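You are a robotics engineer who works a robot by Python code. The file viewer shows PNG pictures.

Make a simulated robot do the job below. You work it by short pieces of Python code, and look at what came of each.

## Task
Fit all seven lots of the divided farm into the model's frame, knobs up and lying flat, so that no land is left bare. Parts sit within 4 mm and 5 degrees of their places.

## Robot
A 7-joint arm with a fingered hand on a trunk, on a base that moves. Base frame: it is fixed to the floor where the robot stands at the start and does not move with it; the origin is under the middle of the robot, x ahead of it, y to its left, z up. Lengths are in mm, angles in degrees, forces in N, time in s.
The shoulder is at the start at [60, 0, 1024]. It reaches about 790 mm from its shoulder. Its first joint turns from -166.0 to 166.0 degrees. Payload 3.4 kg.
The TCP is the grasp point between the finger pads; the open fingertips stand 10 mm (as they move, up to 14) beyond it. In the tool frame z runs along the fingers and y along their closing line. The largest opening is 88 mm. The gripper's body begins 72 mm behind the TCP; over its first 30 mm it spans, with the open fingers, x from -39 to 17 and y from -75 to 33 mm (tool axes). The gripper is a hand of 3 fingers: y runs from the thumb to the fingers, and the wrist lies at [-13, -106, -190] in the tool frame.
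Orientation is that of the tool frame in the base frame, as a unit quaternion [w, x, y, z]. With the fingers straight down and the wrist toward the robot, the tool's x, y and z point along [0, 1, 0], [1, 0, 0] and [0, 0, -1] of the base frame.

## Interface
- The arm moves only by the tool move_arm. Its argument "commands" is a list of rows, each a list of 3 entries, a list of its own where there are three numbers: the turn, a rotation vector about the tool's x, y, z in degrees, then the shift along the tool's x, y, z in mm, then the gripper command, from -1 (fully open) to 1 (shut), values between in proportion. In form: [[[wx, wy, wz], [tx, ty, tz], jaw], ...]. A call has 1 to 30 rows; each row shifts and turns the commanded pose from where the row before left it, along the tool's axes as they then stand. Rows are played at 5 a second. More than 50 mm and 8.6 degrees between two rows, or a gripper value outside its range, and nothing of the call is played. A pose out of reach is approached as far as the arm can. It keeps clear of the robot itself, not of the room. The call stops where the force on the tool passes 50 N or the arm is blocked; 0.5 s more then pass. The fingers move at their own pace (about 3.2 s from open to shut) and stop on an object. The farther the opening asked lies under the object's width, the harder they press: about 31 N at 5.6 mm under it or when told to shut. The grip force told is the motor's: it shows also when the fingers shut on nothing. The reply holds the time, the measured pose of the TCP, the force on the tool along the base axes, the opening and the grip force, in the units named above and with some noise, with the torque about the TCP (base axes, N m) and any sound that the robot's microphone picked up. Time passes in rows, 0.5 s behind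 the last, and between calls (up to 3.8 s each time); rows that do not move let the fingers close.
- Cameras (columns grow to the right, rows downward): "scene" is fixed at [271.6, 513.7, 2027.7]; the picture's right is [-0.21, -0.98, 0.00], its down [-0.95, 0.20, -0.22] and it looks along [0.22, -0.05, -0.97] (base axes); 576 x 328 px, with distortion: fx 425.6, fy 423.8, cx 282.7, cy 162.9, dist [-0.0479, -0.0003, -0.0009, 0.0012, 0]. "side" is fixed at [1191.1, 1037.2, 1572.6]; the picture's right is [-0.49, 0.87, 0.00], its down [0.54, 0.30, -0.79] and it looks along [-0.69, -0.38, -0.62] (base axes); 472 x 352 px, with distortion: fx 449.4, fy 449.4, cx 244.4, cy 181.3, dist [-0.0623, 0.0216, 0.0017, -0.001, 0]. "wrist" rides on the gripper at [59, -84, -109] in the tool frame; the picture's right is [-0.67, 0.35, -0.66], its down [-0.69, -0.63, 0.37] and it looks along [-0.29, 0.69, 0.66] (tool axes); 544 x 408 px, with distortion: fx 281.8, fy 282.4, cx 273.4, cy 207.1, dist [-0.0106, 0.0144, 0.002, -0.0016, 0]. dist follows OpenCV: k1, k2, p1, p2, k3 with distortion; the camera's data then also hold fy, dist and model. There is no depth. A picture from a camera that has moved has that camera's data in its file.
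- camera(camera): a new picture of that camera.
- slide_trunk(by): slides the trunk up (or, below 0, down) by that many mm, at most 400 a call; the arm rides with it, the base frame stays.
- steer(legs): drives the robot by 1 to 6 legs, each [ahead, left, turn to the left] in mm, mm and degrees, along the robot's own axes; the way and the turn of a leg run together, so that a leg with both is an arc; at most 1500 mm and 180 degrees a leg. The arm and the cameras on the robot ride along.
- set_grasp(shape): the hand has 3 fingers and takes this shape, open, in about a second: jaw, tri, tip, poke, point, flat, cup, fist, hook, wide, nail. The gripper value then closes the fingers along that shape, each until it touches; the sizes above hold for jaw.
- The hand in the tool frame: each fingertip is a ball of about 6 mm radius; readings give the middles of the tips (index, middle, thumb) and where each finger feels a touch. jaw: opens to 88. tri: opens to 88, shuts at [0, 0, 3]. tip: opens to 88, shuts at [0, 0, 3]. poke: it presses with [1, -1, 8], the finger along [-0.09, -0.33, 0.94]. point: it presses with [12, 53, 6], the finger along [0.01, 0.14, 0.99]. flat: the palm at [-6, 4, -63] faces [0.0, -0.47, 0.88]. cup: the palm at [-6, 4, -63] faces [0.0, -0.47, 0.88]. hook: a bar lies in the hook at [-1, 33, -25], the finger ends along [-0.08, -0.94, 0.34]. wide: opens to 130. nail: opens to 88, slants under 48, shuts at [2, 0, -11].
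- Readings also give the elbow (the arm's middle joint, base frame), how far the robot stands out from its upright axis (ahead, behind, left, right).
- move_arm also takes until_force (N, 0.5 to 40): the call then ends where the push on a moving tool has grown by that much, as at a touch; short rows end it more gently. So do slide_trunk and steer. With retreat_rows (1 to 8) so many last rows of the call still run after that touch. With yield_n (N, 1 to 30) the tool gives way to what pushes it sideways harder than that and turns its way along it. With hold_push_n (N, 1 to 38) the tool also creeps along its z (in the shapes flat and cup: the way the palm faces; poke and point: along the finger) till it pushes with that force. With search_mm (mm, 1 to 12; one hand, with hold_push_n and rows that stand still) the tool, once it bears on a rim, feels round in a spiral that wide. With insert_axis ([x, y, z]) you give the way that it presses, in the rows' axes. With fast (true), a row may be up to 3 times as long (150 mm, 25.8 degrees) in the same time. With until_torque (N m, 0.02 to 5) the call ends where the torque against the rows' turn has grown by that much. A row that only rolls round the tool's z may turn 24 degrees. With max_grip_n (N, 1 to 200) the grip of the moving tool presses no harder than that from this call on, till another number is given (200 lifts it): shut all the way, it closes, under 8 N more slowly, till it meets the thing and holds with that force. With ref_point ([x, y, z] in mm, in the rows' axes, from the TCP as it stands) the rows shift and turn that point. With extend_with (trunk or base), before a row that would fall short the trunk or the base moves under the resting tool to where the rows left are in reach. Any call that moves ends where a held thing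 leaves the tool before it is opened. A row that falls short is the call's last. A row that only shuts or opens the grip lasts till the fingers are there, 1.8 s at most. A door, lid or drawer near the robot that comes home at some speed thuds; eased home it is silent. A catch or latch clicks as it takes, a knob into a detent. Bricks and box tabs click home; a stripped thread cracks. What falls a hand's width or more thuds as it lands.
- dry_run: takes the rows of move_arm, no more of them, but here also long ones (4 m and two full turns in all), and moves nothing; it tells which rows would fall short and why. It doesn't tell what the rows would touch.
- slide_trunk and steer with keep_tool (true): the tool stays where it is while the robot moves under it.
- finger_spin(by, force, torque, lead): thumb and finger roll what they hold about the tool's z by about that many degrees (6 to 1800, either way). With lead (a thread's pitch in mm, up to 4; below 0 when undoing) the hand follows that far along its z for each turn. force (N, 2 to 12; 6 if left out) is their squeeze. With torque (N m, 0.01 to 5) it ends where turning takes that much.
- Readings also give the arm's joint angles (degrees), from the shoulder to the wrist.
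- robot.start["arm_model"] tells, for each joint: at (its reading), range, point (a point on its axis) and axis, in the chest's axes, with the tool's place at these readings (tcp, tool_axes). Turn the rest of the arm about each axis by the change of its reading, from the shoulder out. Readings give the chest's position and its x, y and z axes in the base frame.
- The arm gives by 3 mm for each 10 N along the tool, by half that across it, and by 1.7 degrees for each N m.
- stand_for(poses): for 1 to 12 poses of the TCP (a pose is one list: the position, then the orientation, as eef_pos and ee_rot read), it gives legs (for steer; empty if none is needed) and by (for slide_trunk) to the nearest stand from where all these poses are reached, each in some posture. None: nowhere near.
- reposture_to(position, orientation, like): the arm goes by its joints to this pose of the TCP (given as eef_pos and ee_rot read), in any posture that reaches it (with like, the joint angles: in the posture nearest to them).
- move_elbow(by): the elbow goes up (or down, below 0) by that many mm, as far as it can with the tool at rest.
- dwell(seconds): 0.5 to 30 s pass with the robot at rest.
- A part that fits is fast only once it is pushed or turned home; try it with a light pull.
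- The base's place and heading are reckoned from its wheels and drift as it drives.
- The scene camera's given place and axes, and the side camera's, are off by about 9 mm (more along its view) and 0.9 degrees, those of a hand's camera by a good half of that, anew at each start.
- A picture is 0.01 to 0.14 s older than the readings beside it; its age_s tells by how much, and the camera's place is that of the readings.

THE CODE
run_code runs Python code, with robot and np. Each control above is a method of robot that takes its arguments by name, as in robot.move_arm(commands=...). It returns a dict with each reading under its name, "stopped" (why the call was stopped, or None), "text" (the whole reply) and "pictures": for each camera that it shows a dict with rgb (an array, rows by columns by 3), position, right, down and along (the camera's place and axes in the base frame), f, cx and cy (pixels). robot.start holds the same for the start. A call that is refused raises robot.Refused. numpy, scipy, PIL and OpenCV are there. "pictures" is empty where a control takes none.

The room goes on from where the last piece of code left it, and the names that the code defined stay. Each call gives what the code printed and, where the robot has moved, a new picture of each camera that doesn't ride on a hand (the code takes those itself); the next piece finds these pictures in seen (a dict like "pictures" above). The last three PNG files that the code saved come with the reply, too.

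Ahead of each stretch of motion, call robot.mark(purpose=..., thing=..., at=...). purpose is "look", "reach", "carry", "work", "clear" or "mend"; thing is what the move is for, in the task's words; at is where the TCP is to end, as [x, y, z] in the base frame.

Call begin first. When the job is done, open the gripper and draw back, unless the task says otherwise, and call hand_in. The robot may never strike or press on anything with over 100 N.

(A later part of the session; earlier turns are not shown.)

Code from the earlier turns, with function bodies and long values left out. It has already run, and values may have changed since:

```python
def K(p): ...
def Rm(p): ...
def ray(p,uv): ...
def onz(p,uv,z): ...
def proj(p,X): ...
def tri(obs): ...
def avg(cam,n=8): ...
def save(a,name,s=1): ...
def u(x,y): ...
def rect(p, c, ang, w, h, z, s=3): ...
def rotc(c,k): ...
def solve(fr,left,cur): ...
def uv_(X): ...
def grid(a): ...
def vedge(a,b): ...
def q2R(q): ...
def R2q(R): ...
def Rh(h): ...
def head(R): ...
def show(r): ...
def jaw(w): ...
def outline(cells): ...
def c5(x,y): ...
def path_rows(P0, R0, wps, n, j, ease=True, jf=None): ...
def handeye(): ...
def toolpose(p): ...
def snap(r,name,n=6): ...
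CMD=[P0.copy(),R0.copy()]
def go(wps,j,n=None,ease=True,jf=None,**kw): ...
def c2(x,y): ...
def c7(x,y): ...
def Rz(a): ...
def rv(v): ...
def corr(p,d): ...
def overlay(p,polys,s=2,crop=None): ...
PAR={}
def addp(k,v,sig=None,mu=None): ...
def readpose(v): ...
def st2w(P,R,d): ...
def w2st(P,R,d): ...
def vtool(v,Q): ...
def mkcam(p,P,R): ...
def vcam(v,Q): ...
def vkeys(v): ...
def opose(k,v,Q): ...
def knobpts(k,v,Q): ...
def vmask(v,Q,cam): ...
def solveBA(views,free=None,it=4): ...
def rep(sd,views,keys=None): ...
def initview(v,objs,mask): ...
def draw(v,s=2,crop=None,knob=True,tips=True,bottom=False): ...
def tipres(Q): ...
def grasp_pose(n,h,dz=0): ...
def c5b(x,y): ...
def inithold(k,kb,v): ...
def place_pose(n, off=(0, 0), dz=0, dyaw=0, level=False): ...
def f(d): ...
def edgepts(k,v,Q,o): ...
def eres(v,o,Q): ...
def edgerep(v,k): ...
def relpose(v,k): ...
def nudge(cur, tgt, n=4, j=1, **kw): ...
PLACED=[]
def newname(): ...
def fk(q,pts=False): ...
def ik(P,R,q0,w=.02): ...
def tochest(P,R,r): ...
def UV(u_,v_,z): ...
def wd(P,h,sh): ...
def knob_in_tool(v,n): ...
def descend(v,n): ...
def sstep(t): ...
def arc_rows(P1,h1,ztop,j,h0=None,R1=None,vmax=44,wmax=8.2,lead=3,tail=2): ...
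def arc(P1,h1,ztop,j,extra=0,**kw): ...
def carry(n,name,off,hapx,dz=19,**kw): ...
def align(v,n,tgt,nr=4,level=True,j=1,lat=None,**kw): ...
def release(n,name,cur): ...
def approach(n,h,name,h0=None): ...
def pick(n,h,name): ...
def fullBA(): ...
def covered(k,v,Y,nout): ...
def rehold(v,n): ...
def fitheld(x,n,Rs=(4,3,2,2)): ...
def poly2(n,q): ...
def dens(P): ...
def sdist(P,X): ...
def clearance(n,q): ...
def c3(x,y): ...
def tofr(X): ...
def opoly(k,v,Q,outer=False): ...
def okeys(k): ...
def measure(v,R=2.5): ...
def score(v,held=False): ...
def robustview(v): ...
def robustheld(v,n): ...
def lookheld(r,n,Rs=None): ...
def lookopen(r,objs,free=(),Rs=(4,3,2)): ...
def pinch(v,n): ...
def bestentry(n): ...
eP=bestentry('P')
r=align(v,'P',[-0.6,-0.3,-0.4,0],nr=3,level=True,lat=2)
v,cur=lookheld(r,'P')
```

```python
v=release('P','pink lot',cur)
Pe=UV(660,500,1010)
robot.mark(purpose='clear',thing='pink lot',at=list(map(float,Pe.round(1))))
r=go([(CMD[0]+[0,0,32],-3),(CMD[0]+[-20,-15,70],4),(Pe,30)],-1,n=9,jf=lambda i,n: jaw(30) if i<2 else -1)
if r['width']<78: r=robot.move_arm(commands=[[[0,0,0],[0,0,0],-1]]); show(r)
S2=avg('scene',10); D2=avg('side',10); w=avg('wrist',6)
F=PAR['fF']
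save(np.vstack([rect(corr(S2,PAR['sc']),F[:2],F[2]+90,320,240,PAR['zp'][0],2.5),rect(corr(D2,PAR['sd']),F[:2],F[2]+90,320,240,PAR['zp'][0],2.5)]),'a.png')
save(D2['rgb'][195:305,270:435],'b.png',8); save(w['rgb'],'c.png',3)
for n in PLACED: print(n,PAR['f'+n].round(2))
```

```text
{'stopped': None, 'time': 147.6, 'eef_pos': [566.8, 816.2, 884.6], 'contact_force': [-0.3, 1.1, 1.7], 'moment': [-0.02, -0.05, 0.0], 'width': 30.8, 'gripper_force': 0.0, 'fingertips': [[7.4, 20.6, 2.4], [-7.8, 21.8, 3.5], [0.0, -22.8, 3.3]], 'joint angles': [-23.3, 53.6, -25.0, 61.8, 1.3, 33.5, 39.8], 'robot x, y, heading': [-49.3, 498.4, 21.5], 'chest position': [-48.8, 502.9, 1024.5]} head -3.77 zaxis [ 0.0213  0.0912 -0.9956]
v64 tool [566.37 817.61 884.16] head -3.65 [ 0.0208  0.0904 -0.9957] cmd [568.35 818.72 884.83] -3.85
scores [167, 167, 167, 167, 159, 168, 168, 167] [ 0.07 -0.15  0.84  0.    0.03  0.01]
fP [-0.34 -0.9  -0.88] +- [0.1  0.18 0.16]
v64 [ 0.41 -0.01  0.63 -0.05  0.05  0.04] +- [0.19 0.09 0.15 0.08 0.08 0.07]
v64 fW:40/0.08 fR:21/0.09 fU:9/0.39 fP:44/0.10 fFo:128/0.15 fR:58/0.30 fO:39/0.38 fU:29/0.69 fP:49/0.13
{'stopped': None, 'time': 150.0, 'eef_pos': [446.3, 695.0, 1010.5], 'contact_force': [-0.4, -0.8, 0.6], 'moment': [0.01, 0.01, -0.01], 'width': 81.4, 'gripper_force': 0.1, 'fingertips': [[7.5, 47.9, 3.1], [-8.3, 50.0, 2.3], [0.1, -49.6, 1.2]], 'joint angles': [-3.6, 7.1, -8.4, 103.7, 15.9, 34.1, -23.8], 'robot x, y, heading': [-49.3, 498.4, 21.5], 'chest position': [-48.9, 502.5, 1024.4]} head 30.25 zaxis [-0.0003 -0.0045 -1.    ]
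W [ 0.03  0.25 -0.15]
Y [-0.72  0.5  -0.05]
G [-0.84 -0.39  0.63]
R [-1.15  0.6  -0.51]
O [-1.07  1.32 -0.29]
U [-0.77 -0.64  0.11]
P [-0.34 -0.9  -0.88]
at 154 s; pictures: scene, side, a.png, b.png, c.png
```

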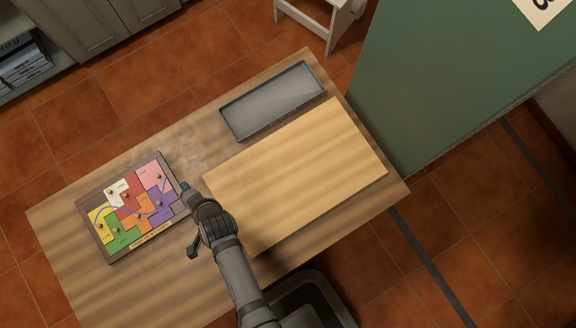

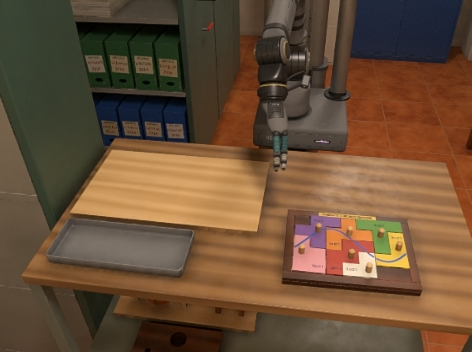

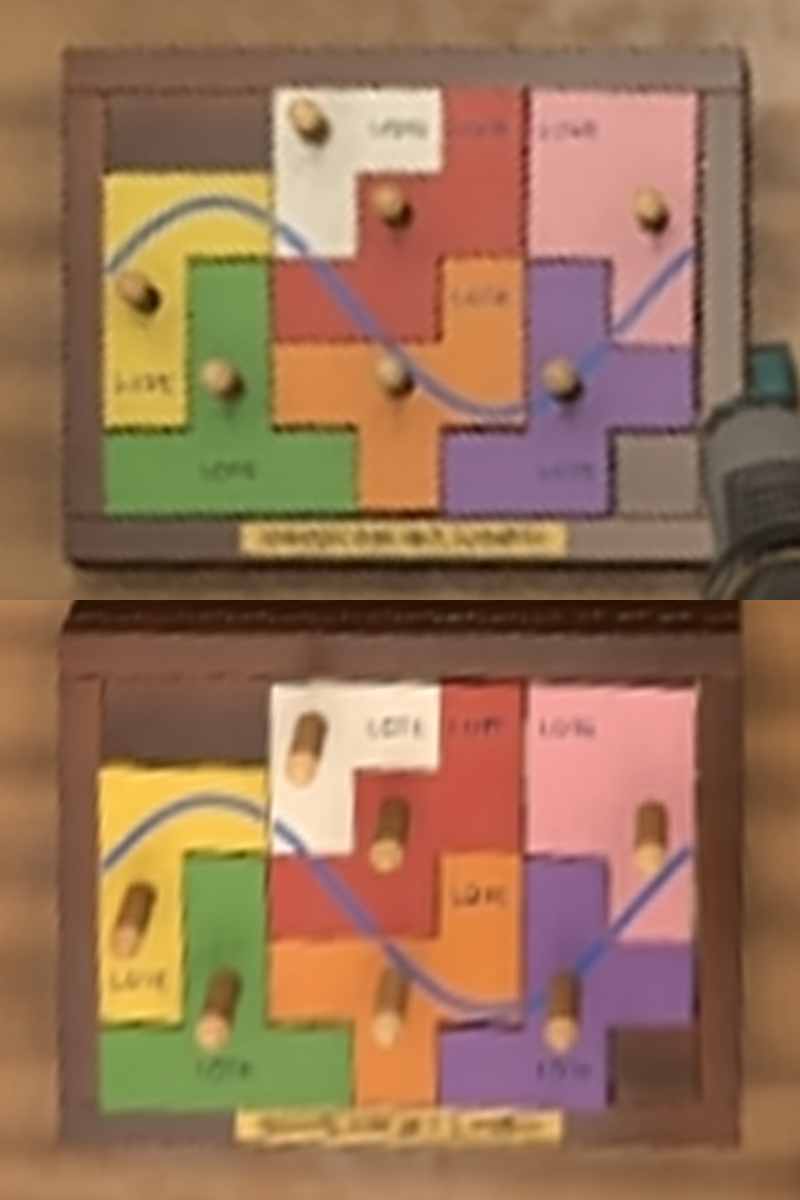

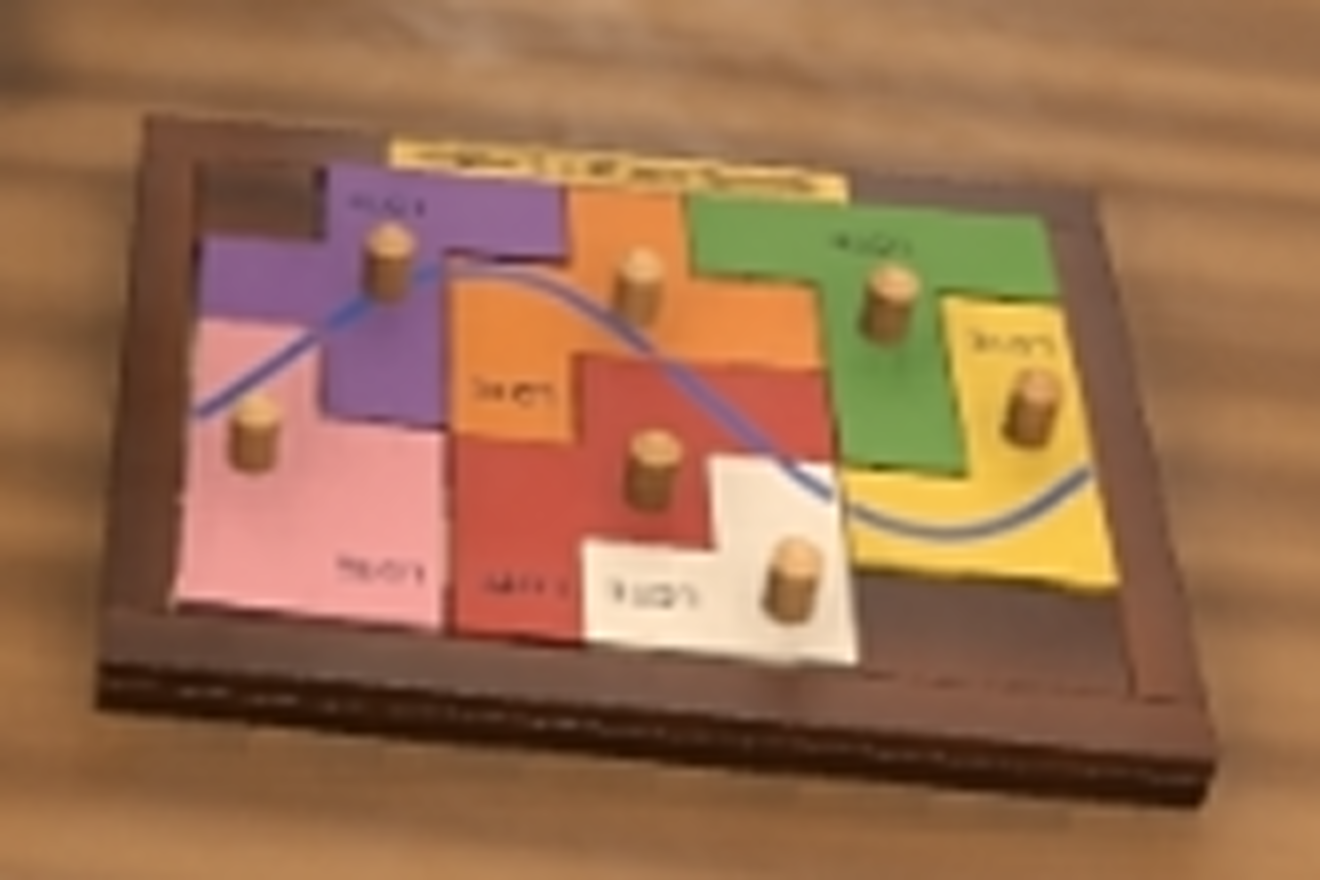

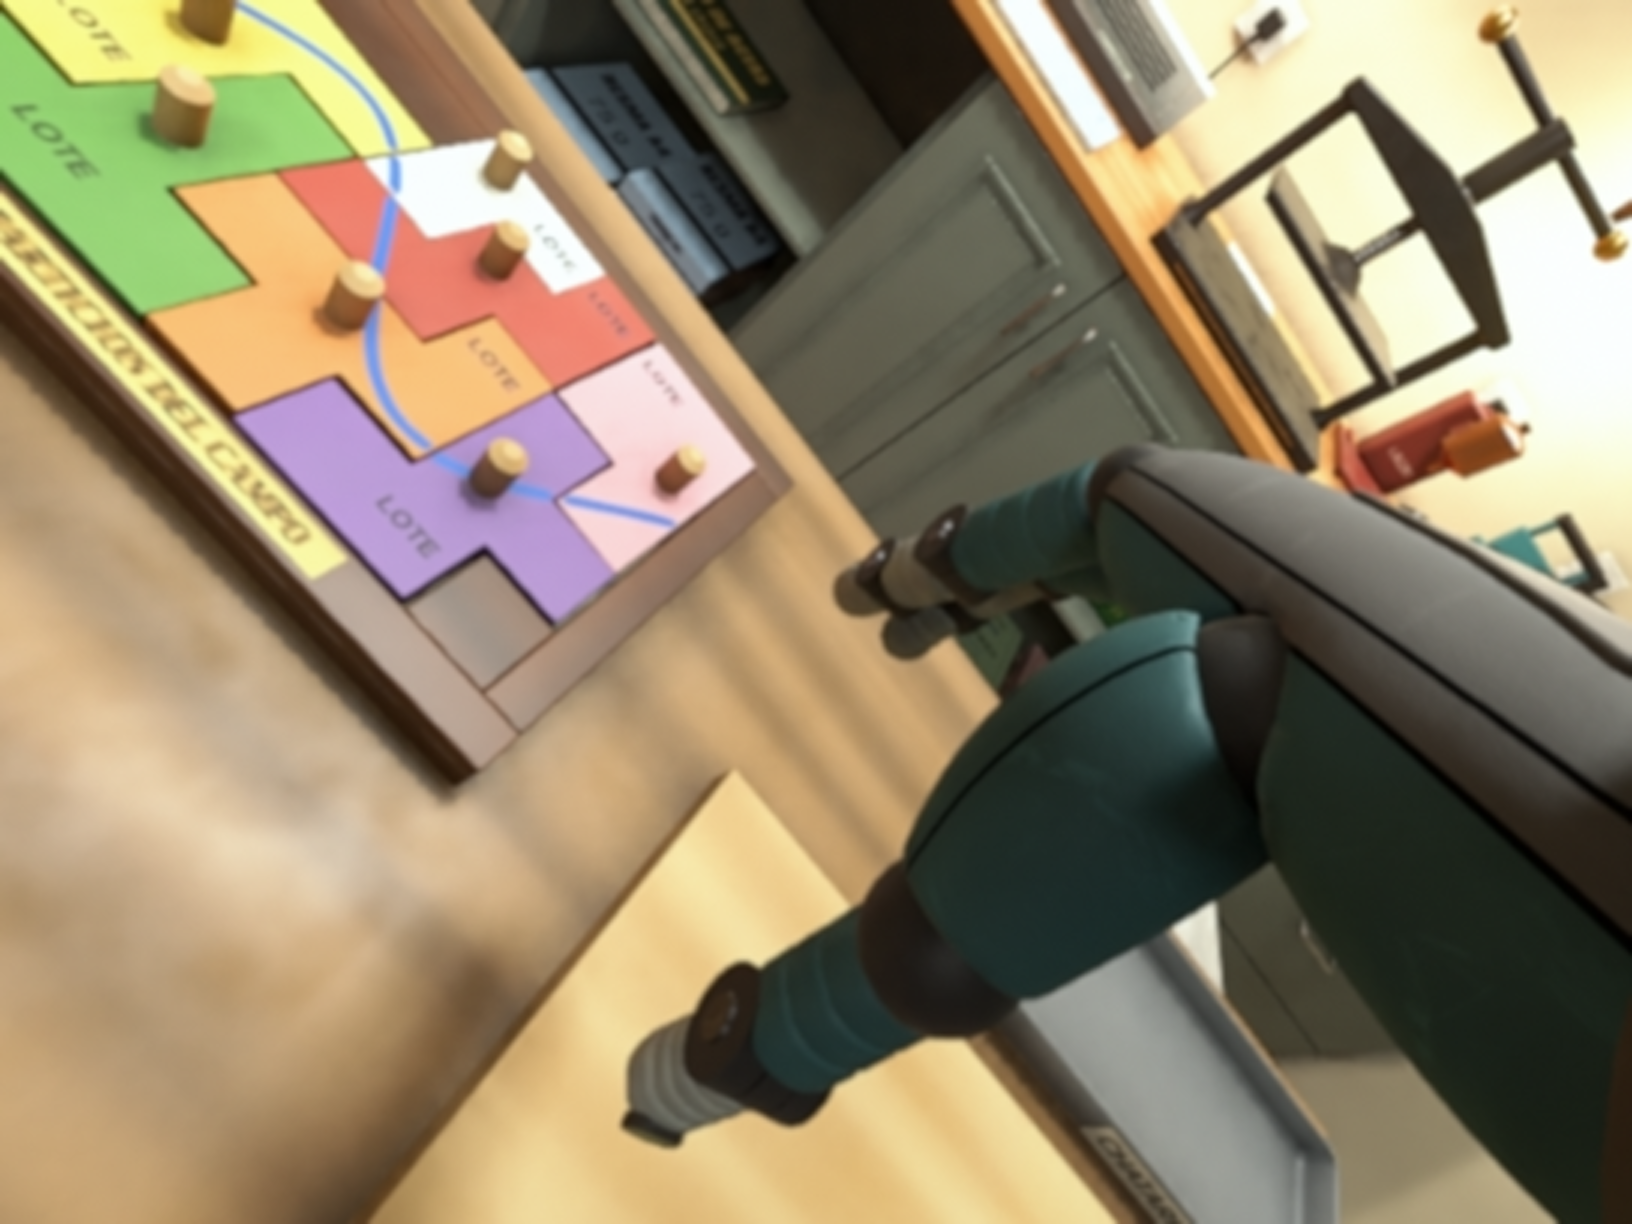

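Request:
hand_in()

```text
Handed in.
```

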